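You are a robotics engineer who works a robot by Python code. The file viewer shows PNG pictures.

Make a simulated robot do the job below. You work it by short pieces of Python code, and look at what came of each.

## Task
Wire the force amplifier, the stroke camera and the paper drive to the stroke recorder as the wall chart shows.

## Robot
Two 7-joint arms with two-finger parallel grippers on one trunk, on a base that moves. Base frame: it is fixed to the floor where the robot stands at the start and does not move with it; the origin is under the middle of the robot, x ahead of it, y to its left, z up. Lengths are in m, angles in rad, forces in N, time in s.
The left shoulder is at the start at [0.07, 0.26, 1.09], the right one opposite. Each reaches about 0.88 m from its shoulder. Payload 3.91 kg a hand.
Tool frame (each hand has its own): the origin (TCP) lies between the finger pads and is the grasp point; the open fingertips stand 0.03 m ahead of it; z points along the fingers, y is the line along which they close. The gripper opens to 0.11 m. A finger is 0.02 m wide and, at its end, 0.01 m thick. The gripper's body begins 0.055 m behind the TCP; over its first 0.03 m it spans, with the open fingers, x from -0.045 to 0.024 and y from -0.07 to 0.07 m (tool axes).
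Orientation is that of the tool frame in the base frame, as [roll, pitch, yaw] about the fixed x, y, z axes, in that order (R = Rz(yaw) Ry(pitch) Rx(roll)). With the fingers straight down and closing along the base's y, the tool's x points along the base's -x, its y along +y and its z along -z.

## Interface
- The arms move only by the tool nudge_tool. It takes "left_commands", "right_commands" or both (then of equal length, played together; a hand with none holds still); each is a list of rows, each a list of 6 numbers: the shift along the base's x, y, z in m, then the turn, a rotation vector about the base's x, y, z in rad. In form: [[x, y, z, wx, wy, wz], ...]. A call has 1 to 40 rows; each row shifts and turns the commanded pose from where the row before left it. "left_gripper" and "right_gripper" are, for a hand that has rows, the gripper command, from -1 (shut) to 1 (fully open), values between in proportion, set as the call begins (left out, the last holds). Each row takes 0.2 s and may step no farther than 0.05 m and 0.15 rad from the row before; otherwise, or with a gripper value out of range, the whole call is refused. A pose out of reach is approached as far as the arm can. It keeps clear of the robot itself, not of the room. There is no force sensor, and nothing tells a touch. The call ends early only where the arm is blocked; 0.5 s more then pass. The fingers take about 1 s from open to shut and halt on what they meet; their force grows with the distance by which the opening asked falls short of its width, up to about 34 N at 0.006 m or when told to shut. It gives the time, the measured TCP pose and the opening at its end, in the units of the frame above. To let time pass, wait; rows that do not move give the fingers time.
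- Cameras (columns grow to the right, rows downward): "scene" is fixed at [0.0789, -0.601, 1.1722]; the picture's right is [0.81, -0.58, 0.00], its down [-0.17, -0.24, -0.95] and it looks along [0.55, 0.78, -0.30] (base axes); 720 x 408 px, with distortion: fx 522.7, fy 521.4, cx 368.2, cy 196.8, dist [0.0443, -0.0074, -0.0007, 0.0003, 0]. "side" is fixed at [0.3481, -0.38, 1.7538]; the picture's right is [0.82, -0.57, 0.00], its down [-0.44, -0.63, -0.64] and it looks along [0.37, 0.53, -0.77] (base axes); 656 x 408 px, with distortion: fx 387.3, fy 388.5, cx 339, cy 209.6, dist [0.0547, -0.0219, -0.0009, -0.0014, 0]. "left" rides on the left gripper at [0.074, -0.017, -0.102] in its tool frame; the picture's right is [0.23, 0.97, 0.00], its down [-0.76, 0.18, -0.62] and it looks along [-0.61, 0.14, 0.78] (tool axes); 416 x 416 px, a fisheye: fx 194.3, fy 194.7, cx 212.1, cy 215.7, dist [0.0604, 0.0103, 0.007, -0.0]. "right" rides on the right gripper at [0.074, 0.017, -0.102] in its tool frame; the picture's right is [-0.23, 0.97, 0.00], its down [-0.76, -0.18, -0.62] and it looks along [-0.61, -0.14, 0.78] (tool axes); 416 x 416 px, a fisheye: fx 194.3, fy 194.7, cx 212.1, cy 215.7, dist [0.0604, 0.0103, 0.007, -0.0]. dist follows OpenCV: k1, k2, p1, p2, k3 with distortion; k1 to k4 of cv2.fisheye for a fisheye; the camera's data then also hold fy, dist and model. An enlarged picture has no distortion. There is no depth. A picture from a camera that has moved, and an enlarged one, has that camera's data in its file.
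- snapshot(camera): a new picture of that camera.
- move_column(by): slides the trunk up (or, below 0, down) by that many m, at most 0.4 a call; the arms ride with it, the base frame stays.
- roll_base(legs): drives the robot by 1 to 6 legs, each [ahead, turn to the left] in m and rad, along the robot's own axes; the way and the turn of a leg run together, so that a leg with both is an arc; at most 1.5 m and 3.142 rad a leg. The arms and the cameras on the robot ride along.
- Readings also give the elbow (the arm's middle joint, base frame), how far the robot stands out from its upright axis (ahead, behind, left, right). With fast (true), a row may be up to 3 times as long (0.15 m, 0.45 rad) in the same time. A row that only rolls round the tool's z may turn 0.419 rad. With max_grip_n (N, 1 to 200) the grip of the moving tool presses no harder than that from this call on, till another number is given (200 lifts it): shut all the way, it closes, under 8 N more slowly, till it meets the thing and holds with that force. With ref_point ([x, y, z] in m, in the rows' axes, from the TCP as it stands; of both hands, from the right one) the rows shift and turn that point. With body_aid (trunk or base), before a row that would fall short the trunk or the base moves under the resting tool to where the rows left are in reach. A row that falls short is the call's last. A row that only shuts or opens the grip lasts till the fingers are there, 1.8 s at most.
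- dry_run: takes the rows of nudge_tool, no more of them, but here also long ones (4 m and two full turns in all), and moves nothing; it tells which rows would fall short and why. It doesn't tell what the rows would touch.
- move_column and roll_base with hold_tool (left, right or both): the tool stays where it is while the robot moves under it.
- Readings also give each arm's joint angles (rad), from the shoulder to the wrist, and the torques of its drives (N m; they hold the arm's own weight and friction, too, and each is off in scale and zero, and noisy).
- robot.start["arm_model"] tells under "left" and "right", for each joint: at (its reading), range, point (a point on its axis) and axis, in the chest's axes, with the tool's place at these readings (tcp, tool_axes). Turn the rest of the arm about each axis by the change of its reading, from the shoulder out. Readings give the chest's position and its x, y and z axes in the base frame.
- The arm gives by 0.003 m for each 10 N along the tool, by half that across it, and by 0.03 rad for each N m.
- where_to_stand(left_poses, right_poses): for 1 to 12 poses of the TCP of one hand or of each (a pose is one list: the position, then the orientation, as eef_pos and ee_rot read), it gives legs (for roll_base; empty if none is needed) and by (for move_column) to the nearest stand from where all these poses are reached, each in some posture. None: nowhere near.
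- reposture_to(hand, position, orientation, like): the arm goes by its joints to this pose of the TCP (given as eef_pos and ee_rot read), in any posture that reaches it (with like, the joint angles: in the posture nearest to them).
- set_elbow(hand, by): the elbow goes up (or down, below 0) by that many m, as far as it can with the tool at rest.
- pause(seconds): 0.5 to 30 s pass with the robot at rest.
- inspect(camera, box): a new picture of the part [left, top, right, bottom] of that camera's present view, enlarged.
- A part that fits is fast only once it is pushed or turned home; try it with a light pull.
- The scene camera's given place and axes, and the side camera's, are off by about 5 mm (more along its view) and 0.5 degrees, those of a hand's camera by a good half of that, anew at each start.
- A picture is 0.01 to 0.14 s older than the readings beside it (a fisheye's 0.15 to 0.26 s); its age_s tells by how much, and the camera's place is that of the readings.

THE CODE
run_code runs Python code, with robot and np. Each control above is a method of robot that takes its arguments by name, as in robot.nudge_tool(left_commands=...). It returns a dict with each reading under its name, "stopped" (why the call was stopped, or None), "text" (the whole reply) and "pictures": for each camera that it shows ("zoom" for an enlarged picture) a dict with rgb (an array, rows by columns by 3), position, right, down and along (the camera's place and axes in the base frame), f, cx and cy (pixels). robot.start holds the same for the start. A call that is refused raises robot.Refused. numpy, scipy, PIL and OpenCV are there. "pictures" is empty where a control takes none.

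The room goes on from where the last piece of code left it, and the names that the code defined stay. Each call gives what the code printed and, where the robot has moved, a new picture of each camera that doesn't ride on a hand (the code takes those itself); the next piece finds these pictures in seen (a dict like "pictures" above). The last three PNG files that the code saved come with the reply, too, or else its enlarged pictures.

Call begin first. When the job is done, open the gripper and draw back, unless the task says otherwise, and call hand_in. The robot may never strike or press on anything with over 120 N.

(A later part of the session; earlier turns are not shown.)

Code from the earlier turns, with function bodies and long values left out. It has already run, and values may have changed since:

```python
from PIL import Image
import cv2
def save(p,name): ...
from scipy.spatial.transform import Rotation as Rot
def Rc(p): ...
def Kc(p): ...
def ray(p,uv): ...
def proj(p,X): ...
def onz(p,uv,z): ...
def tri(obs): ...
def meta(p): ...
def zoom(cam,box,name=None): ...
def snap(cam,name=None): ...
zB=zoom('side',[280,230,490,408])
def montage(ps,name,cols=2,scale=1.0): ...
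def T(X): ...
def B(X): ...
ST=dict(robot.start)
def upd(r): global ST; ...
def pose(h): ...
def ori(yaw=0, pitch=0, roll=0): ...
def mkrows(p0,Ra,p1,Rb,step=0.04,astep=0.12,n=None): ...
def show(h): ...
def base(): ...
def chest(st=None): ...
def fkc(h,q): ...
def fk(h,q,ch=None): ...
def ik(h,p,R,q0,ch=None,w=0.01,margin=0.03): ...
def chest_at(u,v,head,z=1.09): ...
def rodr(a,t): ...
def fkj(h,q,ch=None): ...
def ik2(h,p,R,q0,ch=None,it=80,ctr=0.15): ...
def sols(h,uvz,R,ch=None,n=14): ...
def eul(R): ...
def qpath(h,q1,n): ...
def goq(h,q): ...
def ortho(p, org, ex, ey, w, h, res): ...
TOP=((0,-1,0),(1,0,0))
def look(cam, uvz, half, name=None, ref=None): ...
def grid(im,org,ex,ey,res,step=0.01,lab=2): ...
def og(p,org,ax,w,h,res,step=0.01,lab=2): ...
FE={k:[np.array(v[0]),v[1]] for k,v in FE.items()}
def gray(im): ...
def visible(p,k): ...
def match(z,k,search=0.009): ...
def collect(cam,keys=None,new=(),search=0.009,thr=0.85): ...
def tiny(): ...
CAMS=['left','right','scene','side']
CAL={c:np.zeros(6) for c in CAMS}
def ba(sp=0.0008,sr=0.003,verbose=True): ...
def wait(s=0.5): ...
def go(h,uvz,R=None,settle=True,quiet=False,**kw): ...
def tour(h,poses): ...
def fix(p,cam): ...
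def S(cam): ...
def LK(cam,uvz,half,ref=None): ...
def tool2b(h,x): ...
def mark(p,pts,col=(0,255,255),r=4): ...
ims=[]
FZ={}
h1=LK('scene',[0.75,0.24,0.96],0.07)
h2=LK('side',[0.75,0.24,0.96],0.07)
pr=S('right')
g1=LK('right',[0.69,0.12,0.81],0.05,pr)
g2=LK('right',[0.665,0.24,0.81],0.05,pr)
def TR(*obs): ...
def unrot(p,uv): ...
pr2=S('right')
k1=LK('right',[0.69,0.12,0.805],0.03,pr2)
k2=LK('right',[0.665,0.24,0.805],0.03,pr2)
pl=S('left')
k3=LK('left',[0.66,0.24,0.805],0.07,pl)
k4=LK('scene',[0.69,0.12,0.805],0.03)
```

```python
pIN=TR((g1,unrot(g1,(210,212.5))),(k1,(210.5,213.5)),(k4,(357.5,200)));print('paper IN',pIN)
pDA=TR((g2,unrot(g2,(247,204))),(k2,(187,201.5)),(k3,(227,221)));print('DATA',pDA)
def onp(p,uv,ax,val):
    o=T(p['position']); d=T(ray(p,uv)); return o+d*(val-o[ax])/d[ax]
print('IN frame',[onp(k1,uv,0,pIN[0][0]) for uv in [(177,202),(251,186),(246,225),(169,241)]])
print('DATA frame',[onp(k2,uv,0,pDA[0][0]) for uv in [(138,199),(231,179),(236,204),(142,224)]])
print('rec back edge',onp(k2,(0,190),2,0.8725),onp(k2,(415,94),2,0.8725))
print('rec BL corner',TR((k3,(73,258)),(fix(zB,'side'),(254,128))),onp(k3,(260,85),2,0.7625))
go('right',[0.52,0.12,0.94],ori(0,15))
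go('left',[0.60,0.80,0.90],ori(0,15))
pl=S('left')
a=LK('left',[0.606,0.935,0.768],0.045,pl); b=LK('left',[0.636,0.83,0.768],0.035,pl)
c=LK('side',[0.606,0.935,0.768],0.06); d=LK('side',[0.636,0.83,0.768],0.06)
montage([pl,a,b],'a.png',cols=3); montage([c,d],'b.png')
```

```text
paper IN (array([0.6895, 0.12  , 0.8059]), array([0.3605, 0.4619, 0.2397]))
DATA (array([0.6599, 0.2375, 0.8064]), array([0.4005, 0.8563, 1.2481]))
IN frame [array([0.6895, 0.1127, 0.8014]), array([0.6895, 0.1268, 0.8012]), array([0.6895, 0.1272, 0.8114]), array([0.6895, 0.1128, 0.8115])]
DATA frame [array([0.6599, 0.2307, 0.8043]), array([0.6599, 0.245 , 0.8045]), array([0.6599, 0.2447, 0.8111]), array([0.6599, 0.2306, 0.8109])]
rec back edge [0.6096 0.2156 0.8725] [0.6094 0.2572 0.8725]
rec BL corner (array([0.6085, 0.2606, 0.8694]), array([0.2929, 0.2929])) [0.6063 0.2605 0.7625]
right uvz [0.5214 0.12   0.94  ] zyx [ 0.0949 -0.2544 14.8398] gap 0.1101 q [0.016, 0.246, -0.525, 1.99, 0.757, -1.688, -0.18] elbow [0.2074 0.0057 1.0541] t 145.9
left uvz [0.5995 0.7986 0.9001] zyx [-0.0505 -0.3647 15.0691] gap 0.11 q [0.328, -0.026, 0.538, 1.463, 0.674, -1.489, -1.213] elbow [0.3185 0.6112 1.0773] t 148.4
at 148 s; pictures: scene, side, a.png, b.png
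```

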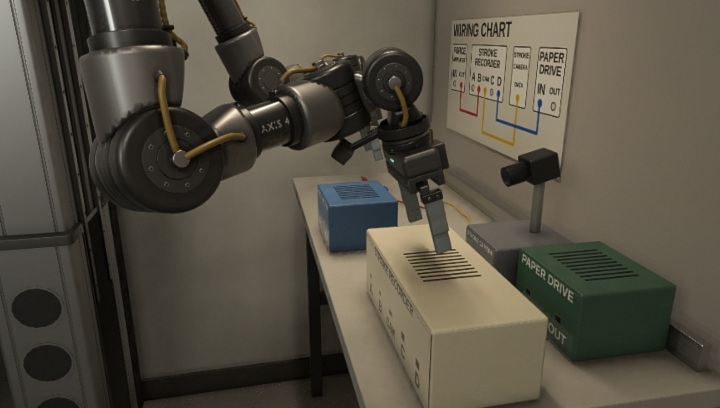

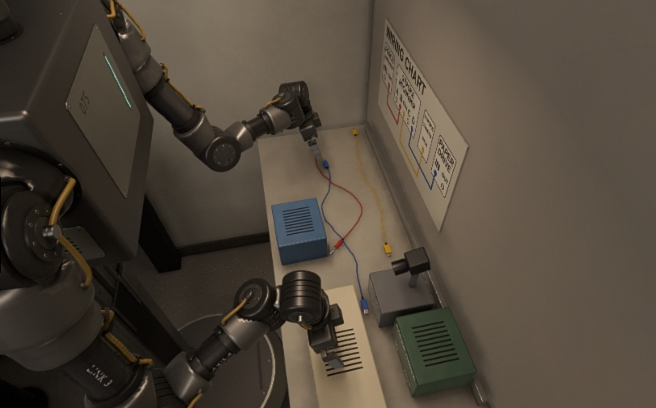

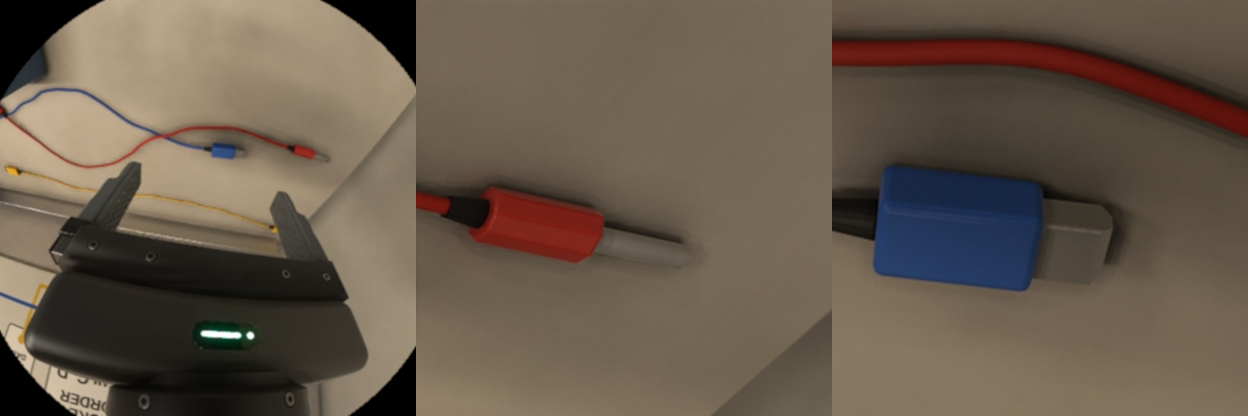

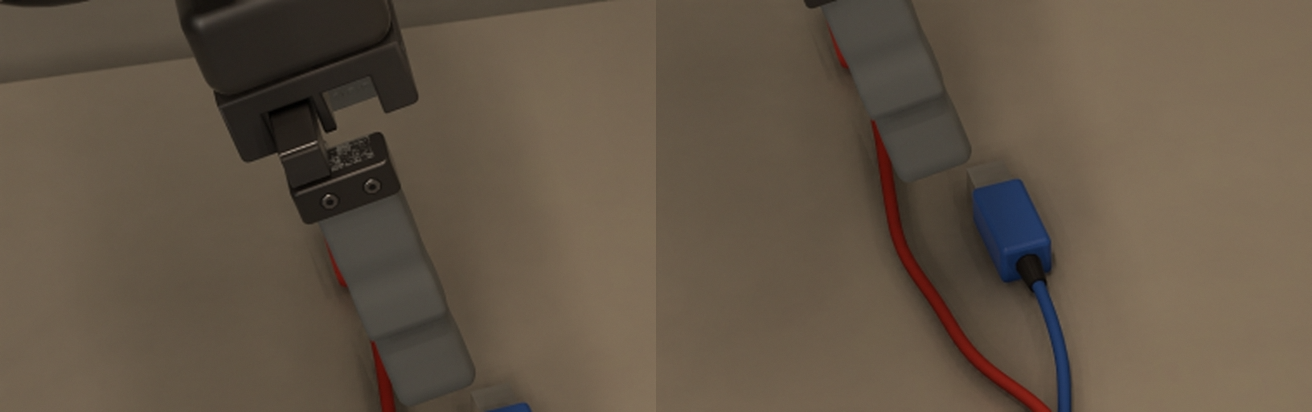

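```python
ZT=0.7625
ims=[og(a,[0.606,0.935,ZT+0.006],TOP,0.08,0.05,0.00015,0.005,2),og(b,[0.636,0.825,ZT+0.014],TOP,0.08,0.05,0.00015,0.005,2),
     og(h2,[0.752,0.410,ZT+0.010],TOP,0.08,0.05,0.00015,0.005,2),og(d,[0.636,0.825,ZT+0.014],TOP,0.08,0.05,0.00015,0.005,2)]
montage(ims,'a.png')
print(TR((b,(199,289)),(d,(363,179))),TR((b,(45,272)),(d,(392,240))),TR((b,(50,208)),(d,(347,251))),TR((b,(204,222)),(d,(320,187))))
```

```text
(array([0.6471, 0.8333, 0.7722]), array([0.0673, 0.0673])) (array([0.6501, 0.8042, 0.7735]), array([0.0348, 0.0348])) (array([0.6363, 0.8021, 0.7739]), array([0.0758, 0.0758])) (array([0.6329, 0.8298, 0.7739]), array([0.7799, 0.7799]))
at 148 s; pictures: a.png
```

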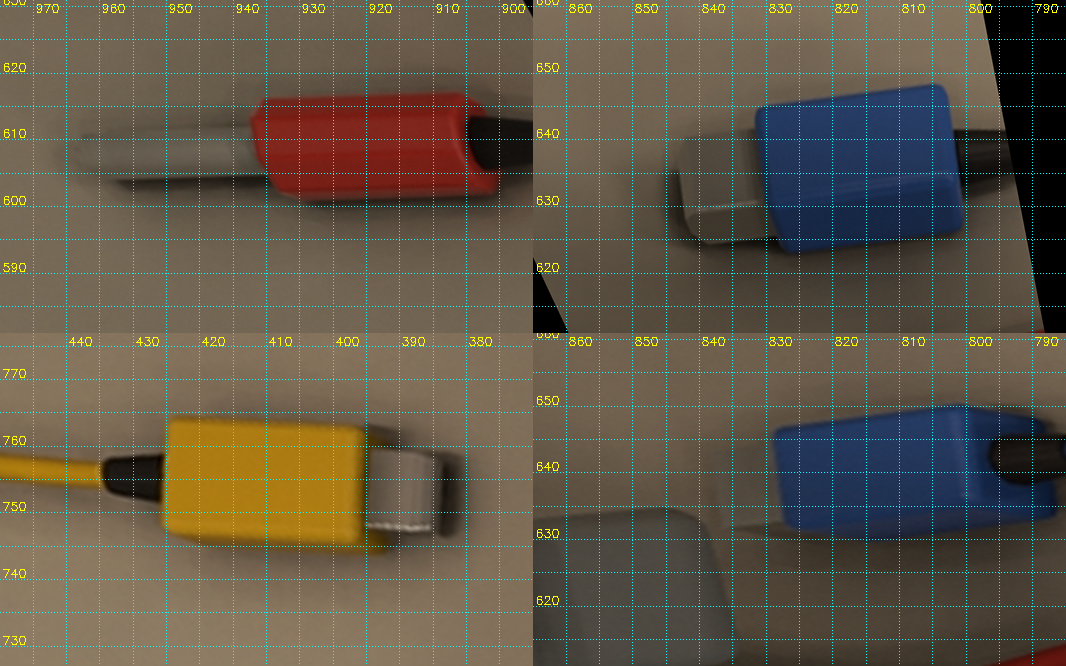

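```python
go('left',[0.66,0.56,0.92],ori(0,12))
pl=S('left')
z=LK('left',[0.66,0.50,ZT],0.13,pl)
im=og(z,[0.67,0.50,ZT+0.002],TOP,0.36,0.26,0.0004)
Image.fromarray(im).save('a.png')
go('left',[0.67,0.53,0.87],ori(45,0),dry=True)
go('left',[0.67,0.53,0.793],ori(45,0),dry=True)
```

```text
left uvz [0.6595 0.5618 0.9201] zyx [ 0.2839  0.0332 11.9175] gap 0.11 q [0.384, -0.087, -0.255, 1.358, 1.063, -1.524, -0.796] elbow [0.3445 0.5664 1.0916] t 151.0
left [0.67, 0.53, 0.87] every row is in reach
left [0.67, 0.53, 0.793] every row is in reach
at 151 s; pictures: scene, side, a.png
```

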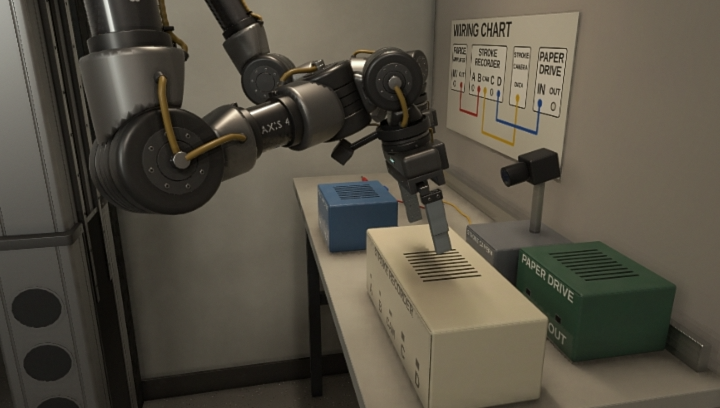

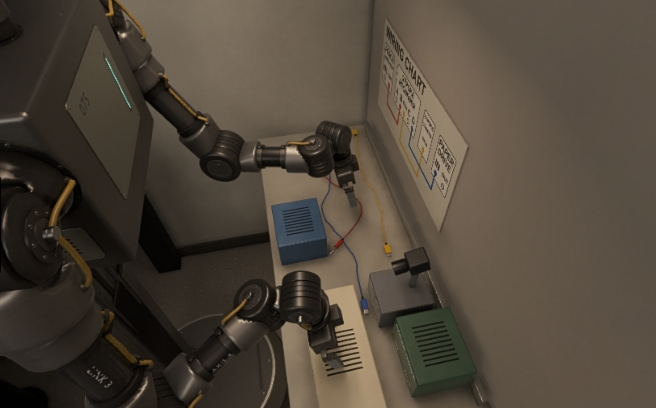

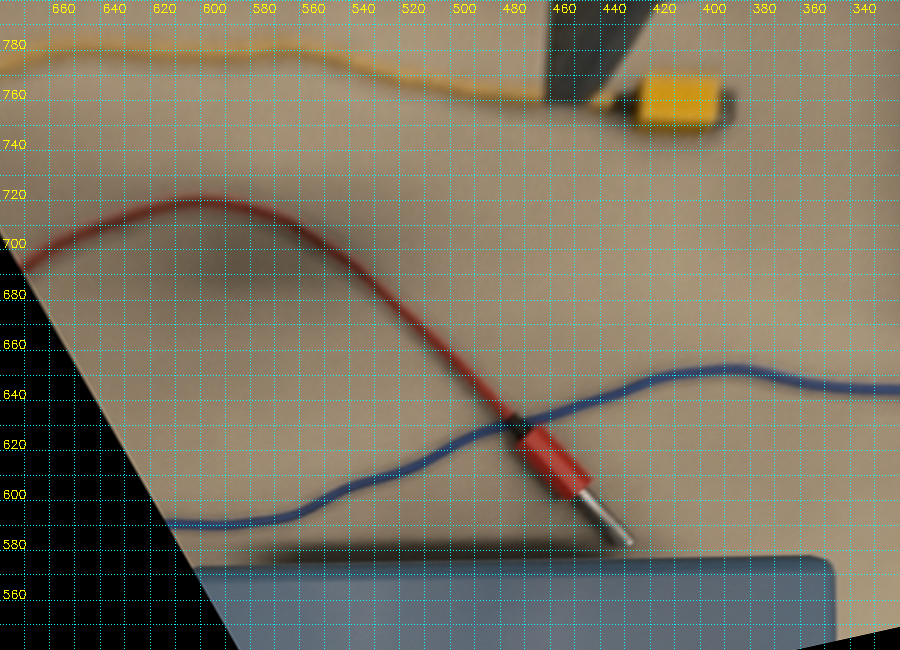

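```python
def G(gap): return float(gap/0.055-1)
def grip(h,gap,**kw):
    r=upd(robot.nudge_tool(**{h+'_commands':[[0,0,0,0,0,0]],h+'_gripper':G(gap) if gap>0 else -1.0},**kw)); wait(0.6); print(h,'gap',ST[h+'_finger_gap']); return r
def rel(h,d,w=(0,0,0),n=None,settle=True,quiet=False,**kw):
    d=B(d); w=B(np.radians(w)); n=n or max(1,int(np.ceil(max(np.linalg.norm(d)/0.02,np.linalg.norm(w)/0.08))))
    r=upd(robot.nudge_tool(**{h+'_commands':[[float(x) for x in np.r_[d,w]/n]]*n},**kw))
    if r.get('stopped'): print(r['text'])
    if settle: wait(0.6)
    if not quiet: show(h)
    return r
go('left',[0.682,0.526,0.87],ori(45,0),grip=G(0.026))
go('left',[0.682,0.526,0.80],ori(45,0),step=0.02)
z=LK('left',[0.682,0.526,ZT],0.04); z2=LK('side',[0.682,0.526,ZT+0.01],0.06)
montage([z,z2],'a.png'); print(ST['left_joint torques'])
```

```text
left uvz [0.6828 0.5246 0.8687] zyx [44.8636  0.2058 -0.    ] gap 0.0258 q [0.637, -0.265, 0.056, 0.757, 0.993, -1.274, -0.079] elbow [0.4142 0.5107 1.1513] t 153.4
left uvz [0.6833 0.5258 0.8005] zyx [44.8637  0.034   0.0573] gap 0.0258 q [0.707, -0.23, 0.229, 0.401, 0.614, -0.986, 0.215] elbow [0.4375 0.5277 1.1645] t 155.2
[18.83, -5.51, 0.72, 6.51, 0.15, -0.28, 0.16]
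at 155 s; pictures: scene, side, a.png
```

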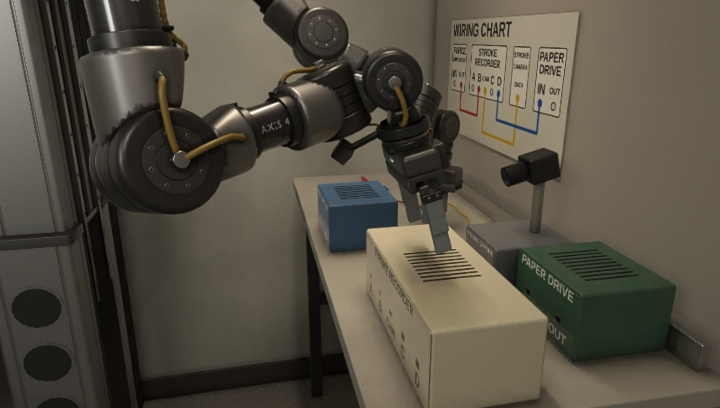

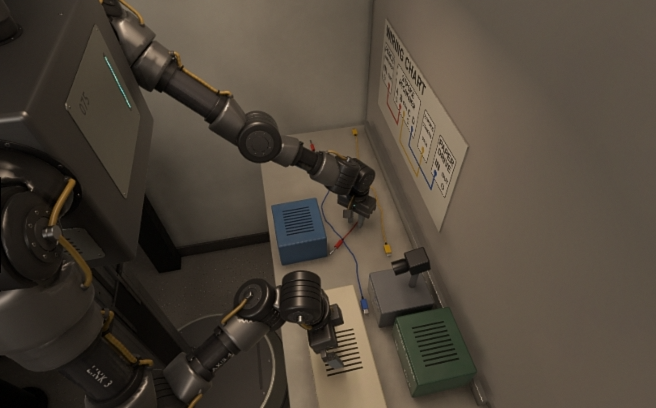

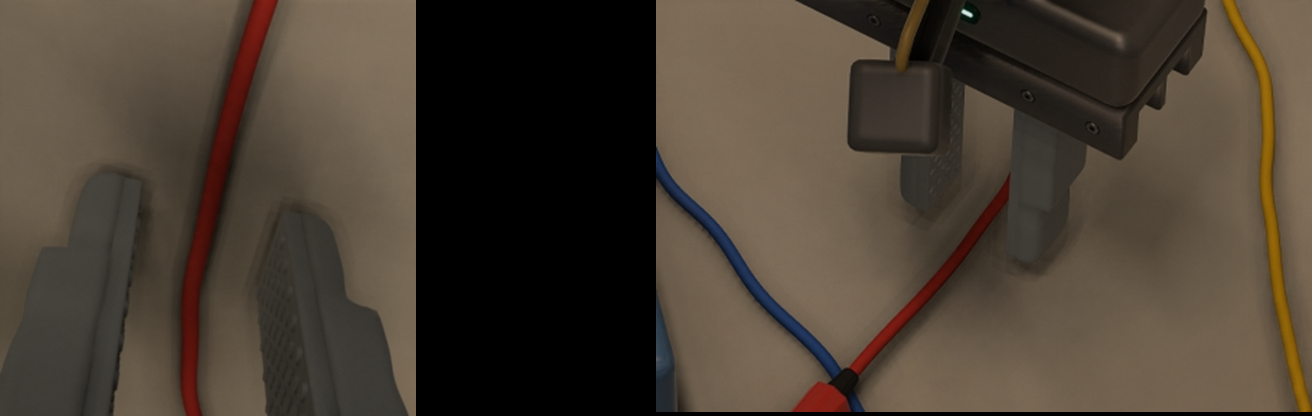

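```python
go('right',[0.52,0.05,0.97],ori(0,35))
go('right',[0.52,0.0,1.08],ori(0,60))
r=upd(robot.move_column(by=-0.06,hold_tool='left')); wait(); base(); show('left'); show('right')
go('left',[0.682,0.526,0.797],ori(45,0),step=0.02)
for i in range(3):
    rel('left',[0,0,-0.0015]); print(ST['left_joint torques'])
z=LK('left',[0.682,0.526,ZT],0.04); z2=LK('side',[0.682,0.526,ZT+0.01],0.04)
montage([z,z2],'a.png')
```

```text
Traceback (most recent call last):
  File "code37", line 2, in <module>
    go('right',[0.52,0.05,0.97],ori(0,35))
    ~~^^^^^^^^^^^^^^^^^^^^^^^^^^^^^^^^^^^^
  File "code29", line 5, in go
    r=_go(h,uvz,R,quiet=True,**kw)
  File "code20", line 8, in go
    if 'every row' not in t: raise RuntimeError(t)
                             ^^^^^^^^^^^^^^^^^^^^^
RuntimeError: right hand would fall short: row 3 (row 3: the arm would meet the robot's body; short by 0.02 m and 0.087 rad; another posture of the arm reaches the last pose; with body_aid the robot looks for a place from which the rows are in reach)
at 155 s; pictures: scene, side
```

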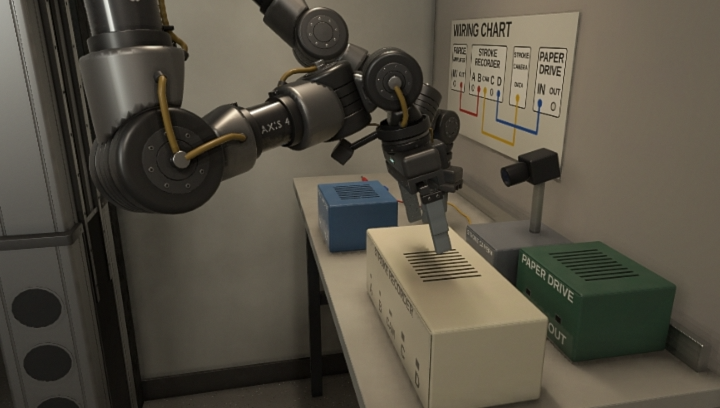

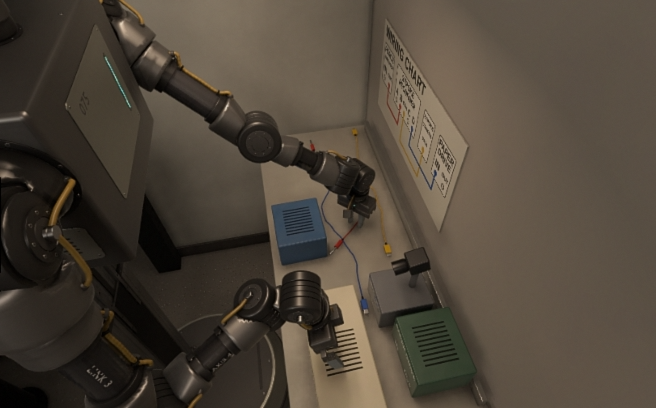

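```python
for uvz,R in [([0.56,0.10,0.99],ori(0,35)),([0.56,0.12,1.08],ori(0,60)),([0.56,0.05,1.08],ori(0,60)),([0.52,0.12,0.97],ori(0,35)),([0.56,0.0,1.08],ori(-15,60))]:
    go('right',uvz,R,dry=True)
```

```text
right [0.56, 0.1, 0.99] every row is in reach
right [0.56, 0.12, 1.08] right hand would fall short: row 5 (row 5: the arm can't take that pose from this posture; short by 0.018 m and 0.105 rad; another posture of the arm reaches the last pose; with body_aid the robot looks for a place from which the rows are in reach)
right [0.56, 0.05, 1.08] every row is in reach
right [0.52, 0.12, 0.97] every row is in reach
right [0.56, 0.0, 1.08] every row is in reach
at 155 s; pictures: scene, side
```

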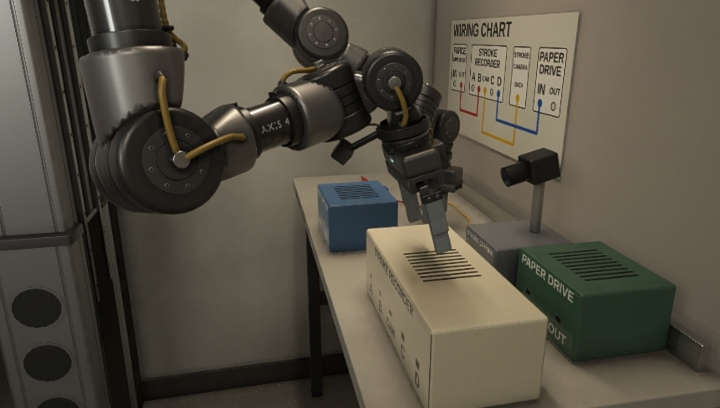

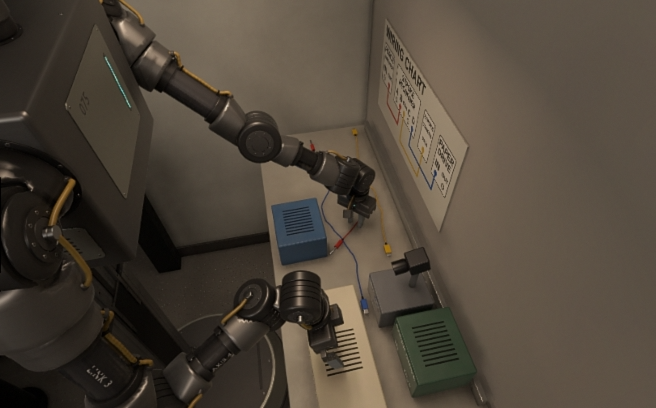

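```python
go('right',[0.56,0.0,1.08],ori(-15,60))
r=upd(robot.move_column(by=-0.06,hold_tool='left')); wait(); base(); show('left'); show('right')
go('left',[0.682,0.526,0.797],ori(45,0),step=0.02)
for i in range(3):
    rel('left',[0,0,-0.0015]); print(ST['left_joint torques'])
z=LK('left',[0.682,0.526,ZT],0.04); z2=LK('side',[0.682,0.526,ZT+0.01],0.04)
montage([z,z2],'a.png')
```

```text
right uvz [ 0.5605 -0.0011  1.0791] zyx [-14.5643   0.1321  59.8744] gap 0.1101 q [1.105, 0.937, -1.787, 2.313, -1.143, -1.644, 2.995] elbow [ 0.3987 -0.1985  1.3066] t 160.0
base uv [0.107  0.3462] head 0.4827586513586468 stands [0.636, 0.284, 0.33, 0.617] chest z 1.3861
left uvz [0.6826 0.5255 0.8021] zyx [44.8637  0.034   0.0573] gap 0.0258 q [0.639, -0.262, 0.134, 0.663, 0.827, -1.169, 0.038] elbow [0.4166 0.5106 1.1112] t 161.8
right uvz [ 0.5602 -0.0007  1.0391] zyx [-14.5074   0.1328  59.7025] gap 0.1101 q [1.11, 0.93, -1.799, 2.307, -1.15, -1.648, 3.011] elbow [ 0.3995 -0.1972  1.2699] t 161.8
left uvz [0.6813 0.525  0.7955] zyx [44.8638  0.034   0.1719] gap 0.0258 q [0.641, -0.26, 0.147, 0.646, 0.806, -1.15, 0.052] elbow [0.418  0.5132 1.1132] t 163.0
left uvz [0.6813 0.5268 0.7933] zyx [44.8638  0.034   0.1719] gap 0.0258 q [0.642, -0.26, 0.152, 0.635, 0.794, -1.143, 0.061] elbow [0.4181 0.515  1.1105] t 164.2
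[18.48, -5.63, -0.46, 6.96, 0.17, -0.3, 0.08]
left uvz [0.6829 0.5265 0.7933] zyx [44.8638  0.034   0.1719] gap 0.0258 q [0.646, -0.258, 0.157, 0.627, 0.785, -1.136, 0.068] elbow [0.4199 0.5127 1.1117] t 165.4
[18.32, -5.88, -0.01, 6.95, 0.14, -0.31, 0.15]
left uvz [0.6815 0.5256 0.7905] zyx [44.8638  0.034   0.1719] gap 0.0258 q [0.646, -0.258, 0.161, 0.62, 0.778, -1.129, 0.073] elbow [0.4199 0.5127 1.1117] t 166.6
[18.74, -5.24, -0.11, 7.15, 0.11, -0.28, 0.09]
at 167 s; pictures: scene, side, a.png
```

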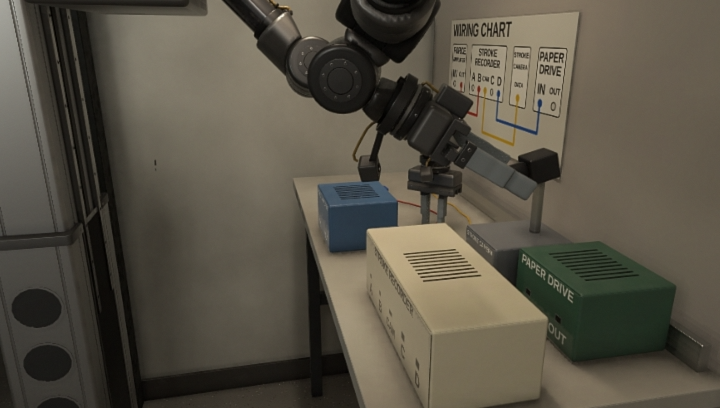

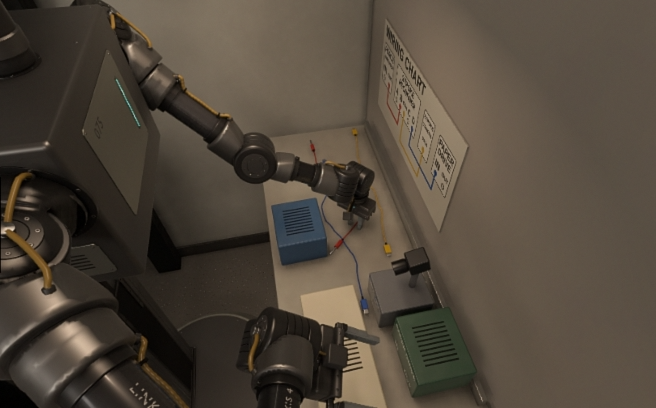

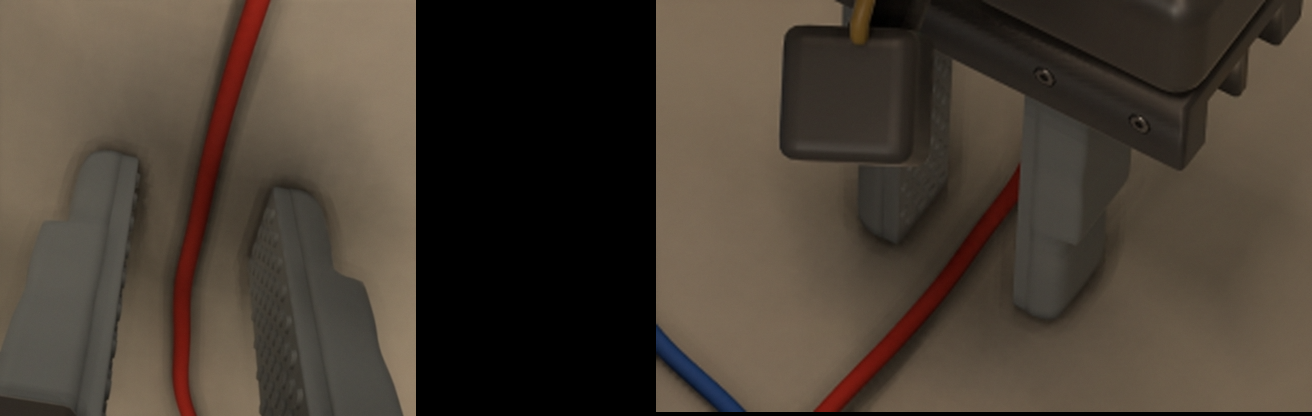

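```python
def tq(h,n=1): return np.array(ST[h+'_joint torques'])
t0=tq('left')
for i in range(5):
    rel('left',[0,0,-0.001],quiet=True); d=tq('left')-t0; print(T(pose('left')[0]),d,ST['left_joint angles'])
    if d[0]<-1.2: break
tiny()
```

```text
[0.6824 0.526  0.791 ] [-0.49  0.59 -0.08 -0.05 -0.05  0.03  0.01] [0.649, -0.258, 0.164, 0.613, 0.773, -1.126, 0.077]
[0.6825 0.526  0.791 ] [-0.69  1.05  0.04 -0.48  0.02  0.3   0.02] [0.649, -0.257, 0.166, 0.609, 0.77, -1.127, 0.079]
[0.6825 0.526  0.791 ] [-1.75 -0.03  0.46 -1.08 -0.15  0.22 -0.01] [0.651, -0.257, 0.166, 0.607, 0.77, -1.124, 0.08]
at 170 s; pictures: scene, side, t.png
```

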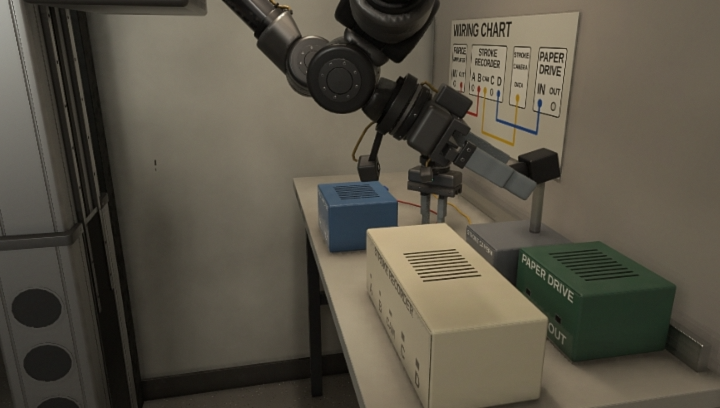

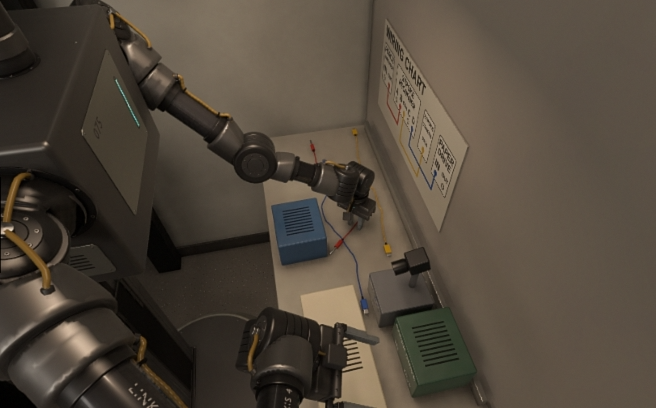

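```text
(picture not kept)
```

```python
rel('left',[0,0,0.0025])
grip('left',0,max_grip_n=15)
rel('left',[0,0,0.03])
go('left',[0.69,0.51,0.87],ori(70,0),step=0.015,astep=0.07)
z2=LK('side',[0.66,0.48,0.80],0.12); z=S('left')
montage([z,z2],'a.png')
```

```text
left uvz [0.6826 0.5258 0.791 ] zyx [44.8638  0.034   0.1719] gap 0.0258 q [0.648, -0.258, 0.162, 0.614, 0.775, -1.126, 0.077] elbow [0.4191 0.5165 1.1126] t 170.7
left gap 0.0033
left uvz [0.6826 0.5251 0.8201] zyx [44.8637  0.0913  0.0573] gap 0.0033 q [0.614, -0.253, 0.04, 0.766, 0.915, -1.276, -0.003] elbow [0.409  0.5155 1.101 ] t 174.5
left uvz [0.6891 0.5109 0.8695] zyx [69.8449 -0.3204 -0.0573] gap 0.0033 q [0.663, -0.265, -0.079, 0.822, 1.204, -1.401, 0.241] elbow [0.423  0.5076 1.1146] t 177.1
at 177 s; pictures: scene, side, a.png
```

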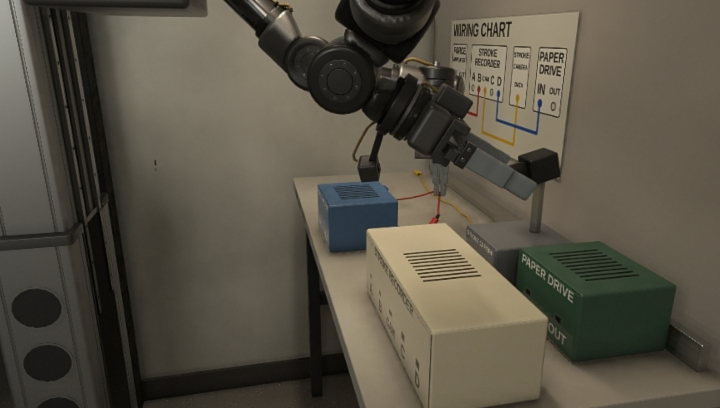

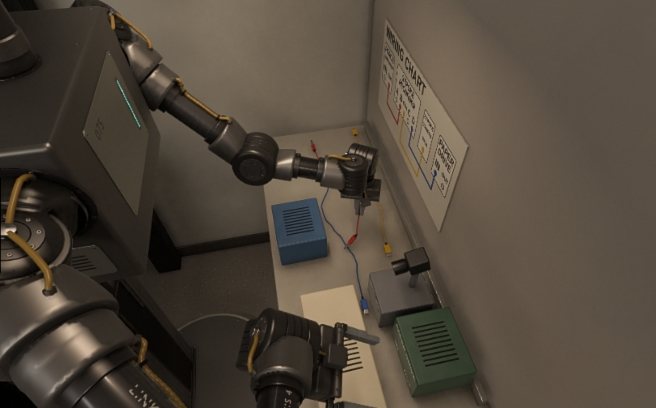

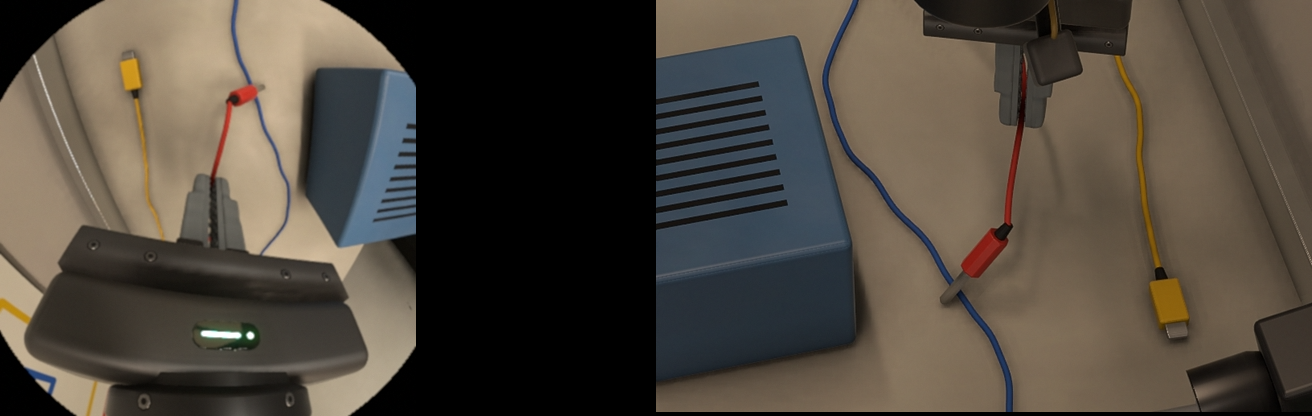

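```python
go('left',[0.69,0.50,0.905],ori(80,0),step=0.015,astep=0.07)
go('left',[0.695,0.47,0.905],ori(100,0),step=0.015,astep=0.07)
z2=LK('side',[0.68,0.45,0.80],0.12); z=S('left'); z3=LK('scene',[0.68,0.45,0.83],0.1)
montage([z,z2,z3],'a.png',cols=3,scale=0.8)
```

```text
left uvz [0.6891 0.501  0.9056] zyx [80.3866 -0.1485  0.1719] gap 0.0033 q [0.703, -0.225, -0.286, 0.841, 1.403, -1.587, 0.356] elbow [0.4329 0.5135 1.1244] t 178.7
left uvz [0.6949 0.47   0.9049] zyx [99.8087  0.2631 -0.3438] gap 0.0033 q [0.611, -0.175, -0.375, 1.025, 0.805, -1.689, 1.34] elbow [0.4122 0.5295 1.0984] t 181.9
at 182 s; pictures: scene, side, a.png
```

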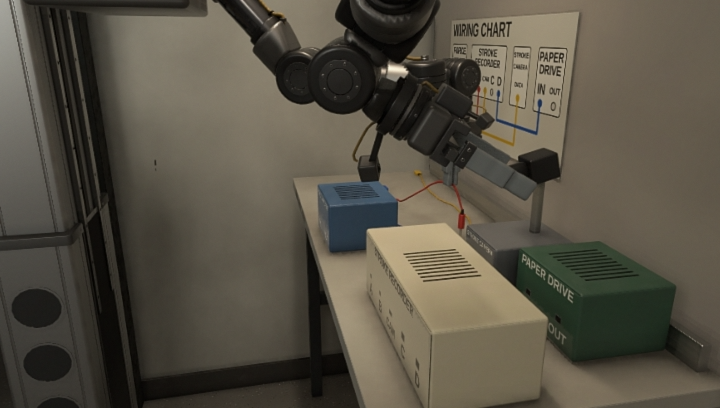

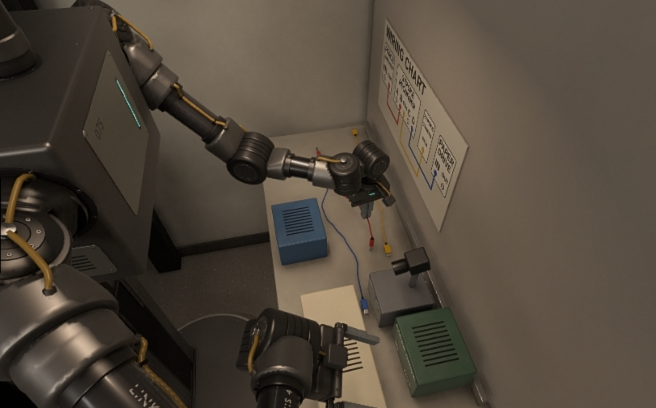

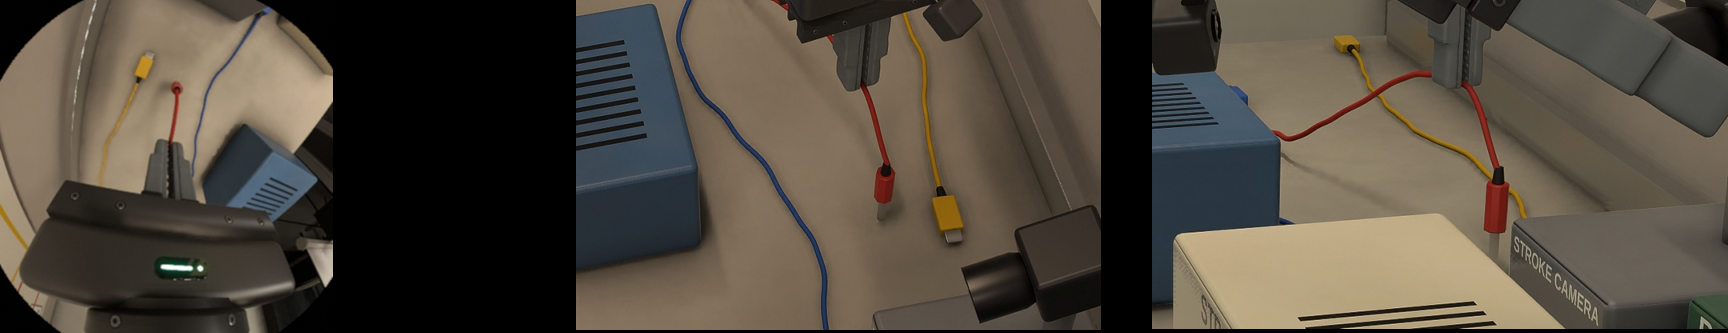

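```python
print(TR((z2,((880-576)/0.8,221/0.8)),(z,(177/0.8,88/0.8))), TR((z2,((886-576)/0.8,165/0.8)),(z3,((1498-1152)/0.8,168/0.8))))
go('left',[0.688,0.415,0.905],ori(100,0),step=0.01,astep=0.07); wait(1.0)
z2=LK('side',[0.69,0.40,0.80],0.10); z=LK('left',[0.69,0.38,0.79],0.06)
montage([z,z2],'a.png')
```

```text
(array([0.7034, 0.4199, 0.7652]), array([3.0879, 3.0879])) (array([0.7049, 0.4178, 0.8366]), array([0.4632, 0.4632]))
left uvz [0.6886 0.4133 0.9039] zyx [100.3835   0.0913   0.1719] gap 0.0033 q [0.604, -0.23, -0.417, 1.009, 0.593, -1.669, 1.623] elbow [0.4009 0.5107 1.098 ] t 185.9
at 187 s; pictures: scene, side, a.png
```

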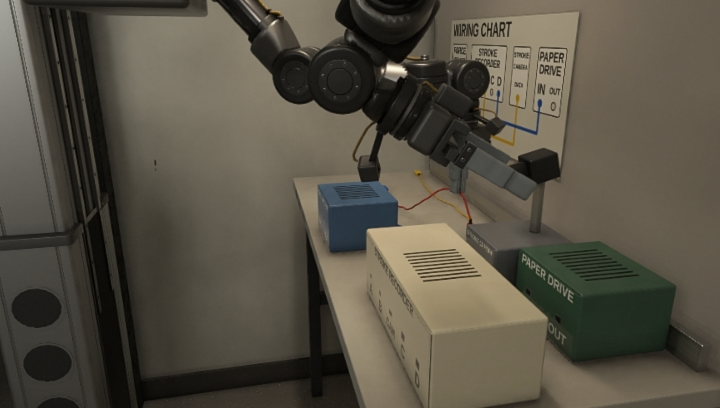

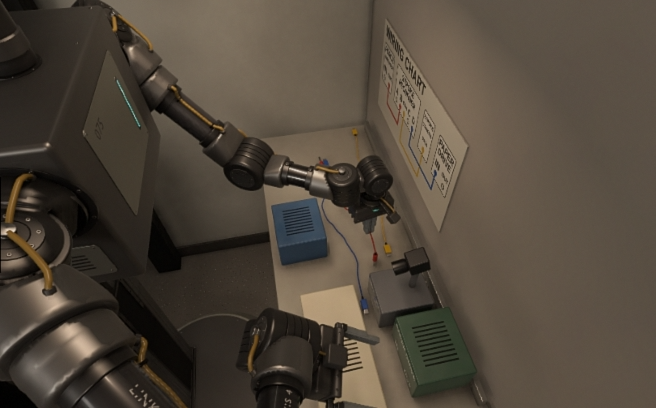

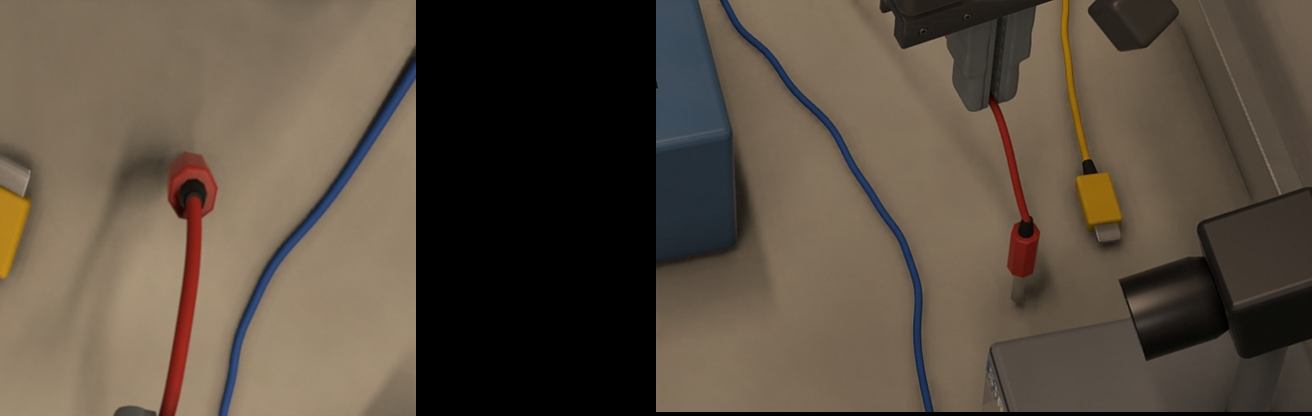

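```python
def path(h,pts,settle=True,**kw):
    # pts: list of (duvz, dw_deg) rows in bench axes
    rows=[[float(x) for x in np.r_[B(d),B(np.radians(w))]] for d,w in pts]
    r=upd(robot.nudge_tool(**{h+'_commands':rows},**kw))
    if r.get('stopped'): print(r['text'])
    if settle: wait(0.6)
    show(h); return r
th=np.radians(np.linspace(0,80,11)); vv=0.068*np.sin(th); zz=0.068*np.cos(th)
rows=[((0,0.001,-0.004),(0,0,0)),((0,0.002,-0.004),(0,0,0))]+[((0,a,b),(0,0,-0.6)) for a,b in zip(np.diff(vv),np.diff(zz))]
path('left',rows)
go('left',[0.692,0.50,0.80],ori(92,0),step=0.01)
z2=LK('side',[0.69,0.42,0.77],0.10); z=S('left')
montage([z,z2],'a.png')
```

```text
left uvz [0.6894 0.4842 0.841 ] zyx [94.3098 -0.034   0.1719] gap 0.0033 q [0.552, -0.178, -0.218, 0.922, 0.463, -1.491, 1.459] elbow [0.3946 0.5361 1.0839] t 190.5
left uvz [0.6918 0.4994 0.7984] zyx [91.9036  0.034   0.1719] gap 0.0033 q [0.581, -0.171, -0.127, 0.745, 0.318, -1.335, 1.492] elbow [0.3994 0.5362 1.0872] t 192.7
at 193 s; pictures: scene, side, a.png
```

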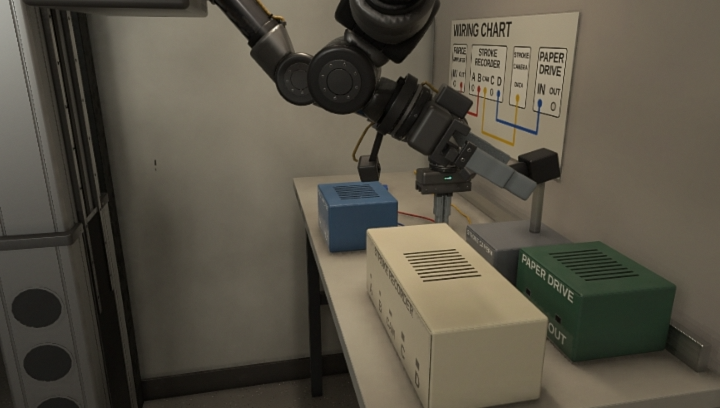

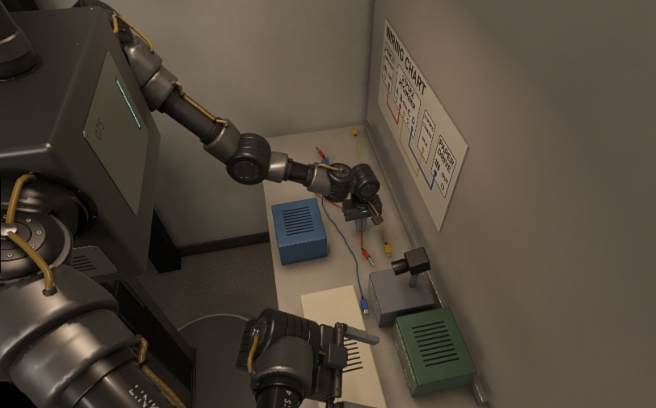

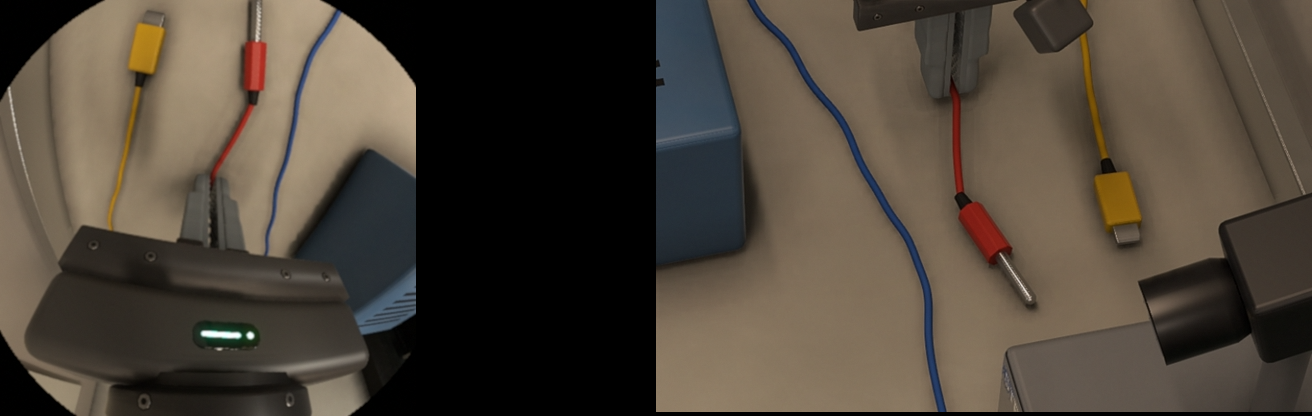

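```python
rel('left',[0,0,-0.004])
grip('left',0.026)
go('left',[0.69,0.50,0.88],ori(90,0),step=0.02)
go('left',[0.64,0.70,0.89],ori(90,5))
go('left',[0.62,0.82,0.86],ori(90,5),grip=G(0.06))
pl=S('left'); z=LK('left',[0.62,0.84,ZT],0.10,pl)
ZT=0.7605
Image.fromarray(og(z,[0.62,0.85,ZT+0.006],TOP,0.2,0.14,0.0003)).save('a.png')
```

```text
left uvz [0.6906 0.5    0.7952] zyx [91.9036  0.1485  0.0573] gap 0.0033 q [0.588, -0.173, -0.12, 0.721, 0.311, -1.314, 1.494] elbow [0.4068 0.537  1.0921] t 193.8
left gap 0.0267
left uvz [0.6909 0.5001 0.8817] zyx [90.0701 -0.0913 -0.0573] gap 0.0267 q [0.532, -0.119, -0.262, 1.11, 0.414, -1.656, 1.44] elbow [0.3885 0.5571 1.0747] t 197.3
left uvz [0.6394 0.6995 0.889 ] zyx [90.11   -0.2051  4.8129] gap 0.0267 q [0.365, 0.148, -0.059, 1.408, 0.375, -1.78, 1.203] elbow [0.3352 0.6606 1.045 ] t 199.7
left uvz [0.6202 0.8206 0.8603] zyx [89.6411  0.3191  5.2713] gap 0.0603 q [0.372, 0.209, 0.229, 1.246, 0.297, -1.639, 0.974] elbow [0.3328 0.6899 1.0495] t 201.5
at 202 s; pictures: scene, side, a.png
```

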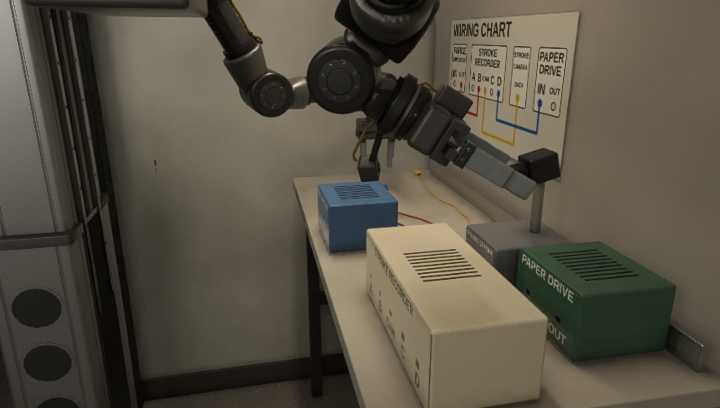

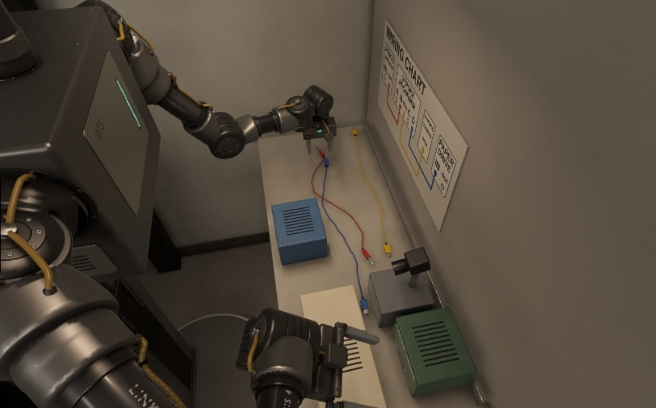

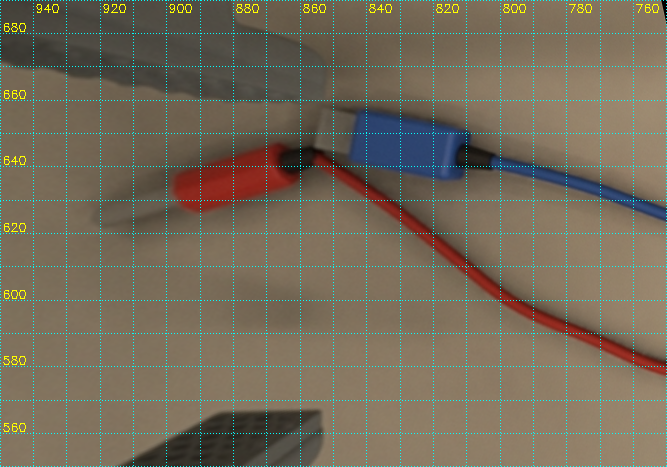

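```python
def topview(p,c,yaw,w=0.06,h=0.09,res=0.00015,step=0.005):
    # view from above, centred on c, with the heading pointing up; grid in mm from the centre
    a=np.radians(yaw); ey=np.array([np.cos(a),np.sin(a),0]); ex=np.array([np.sin(a),-np.cos(a),0])
    im=ortho(p,c,ex,ey,w,h,res); return grid(im,[0,0,0],(1,0,0),(0,1,0),res,step,2)
def fromtop(c,yaw,right,up):
    a=np.radians(yaw); return np.array(c)+np.array([np.cos(a),np.sin(a),0])*up/1000+np.array([np.sin(a),-np.cos(a),0])*right/1000
go('left',[0.637,0.879,0.825],ori(107,0),grip=G(0.034),step=0.02)
c=[0.637,0.879,ZT+0.006]
z=LK('left',c,0.055); z2=LK('side',c,0.06); z3=LK('side',[0.6,0.65,ZT],0.12)
montage([topview(z,c,107,h=0.1),topview(z2,c,107,h=0.1),z3],'a.png',cols=3)
```

```text
left uvz [0.6381 0.8793 0.825 ] zyx [107.2012   0.1485  -0.1146] gap 0.0363 q [0.562, 0.25, 0.457, 0.817, 0.314, -1.421, 1.04] elbow [0.3886 0.7151 1.0903] t 203.6
at 204 s; pictures: scene, side, a.png
```

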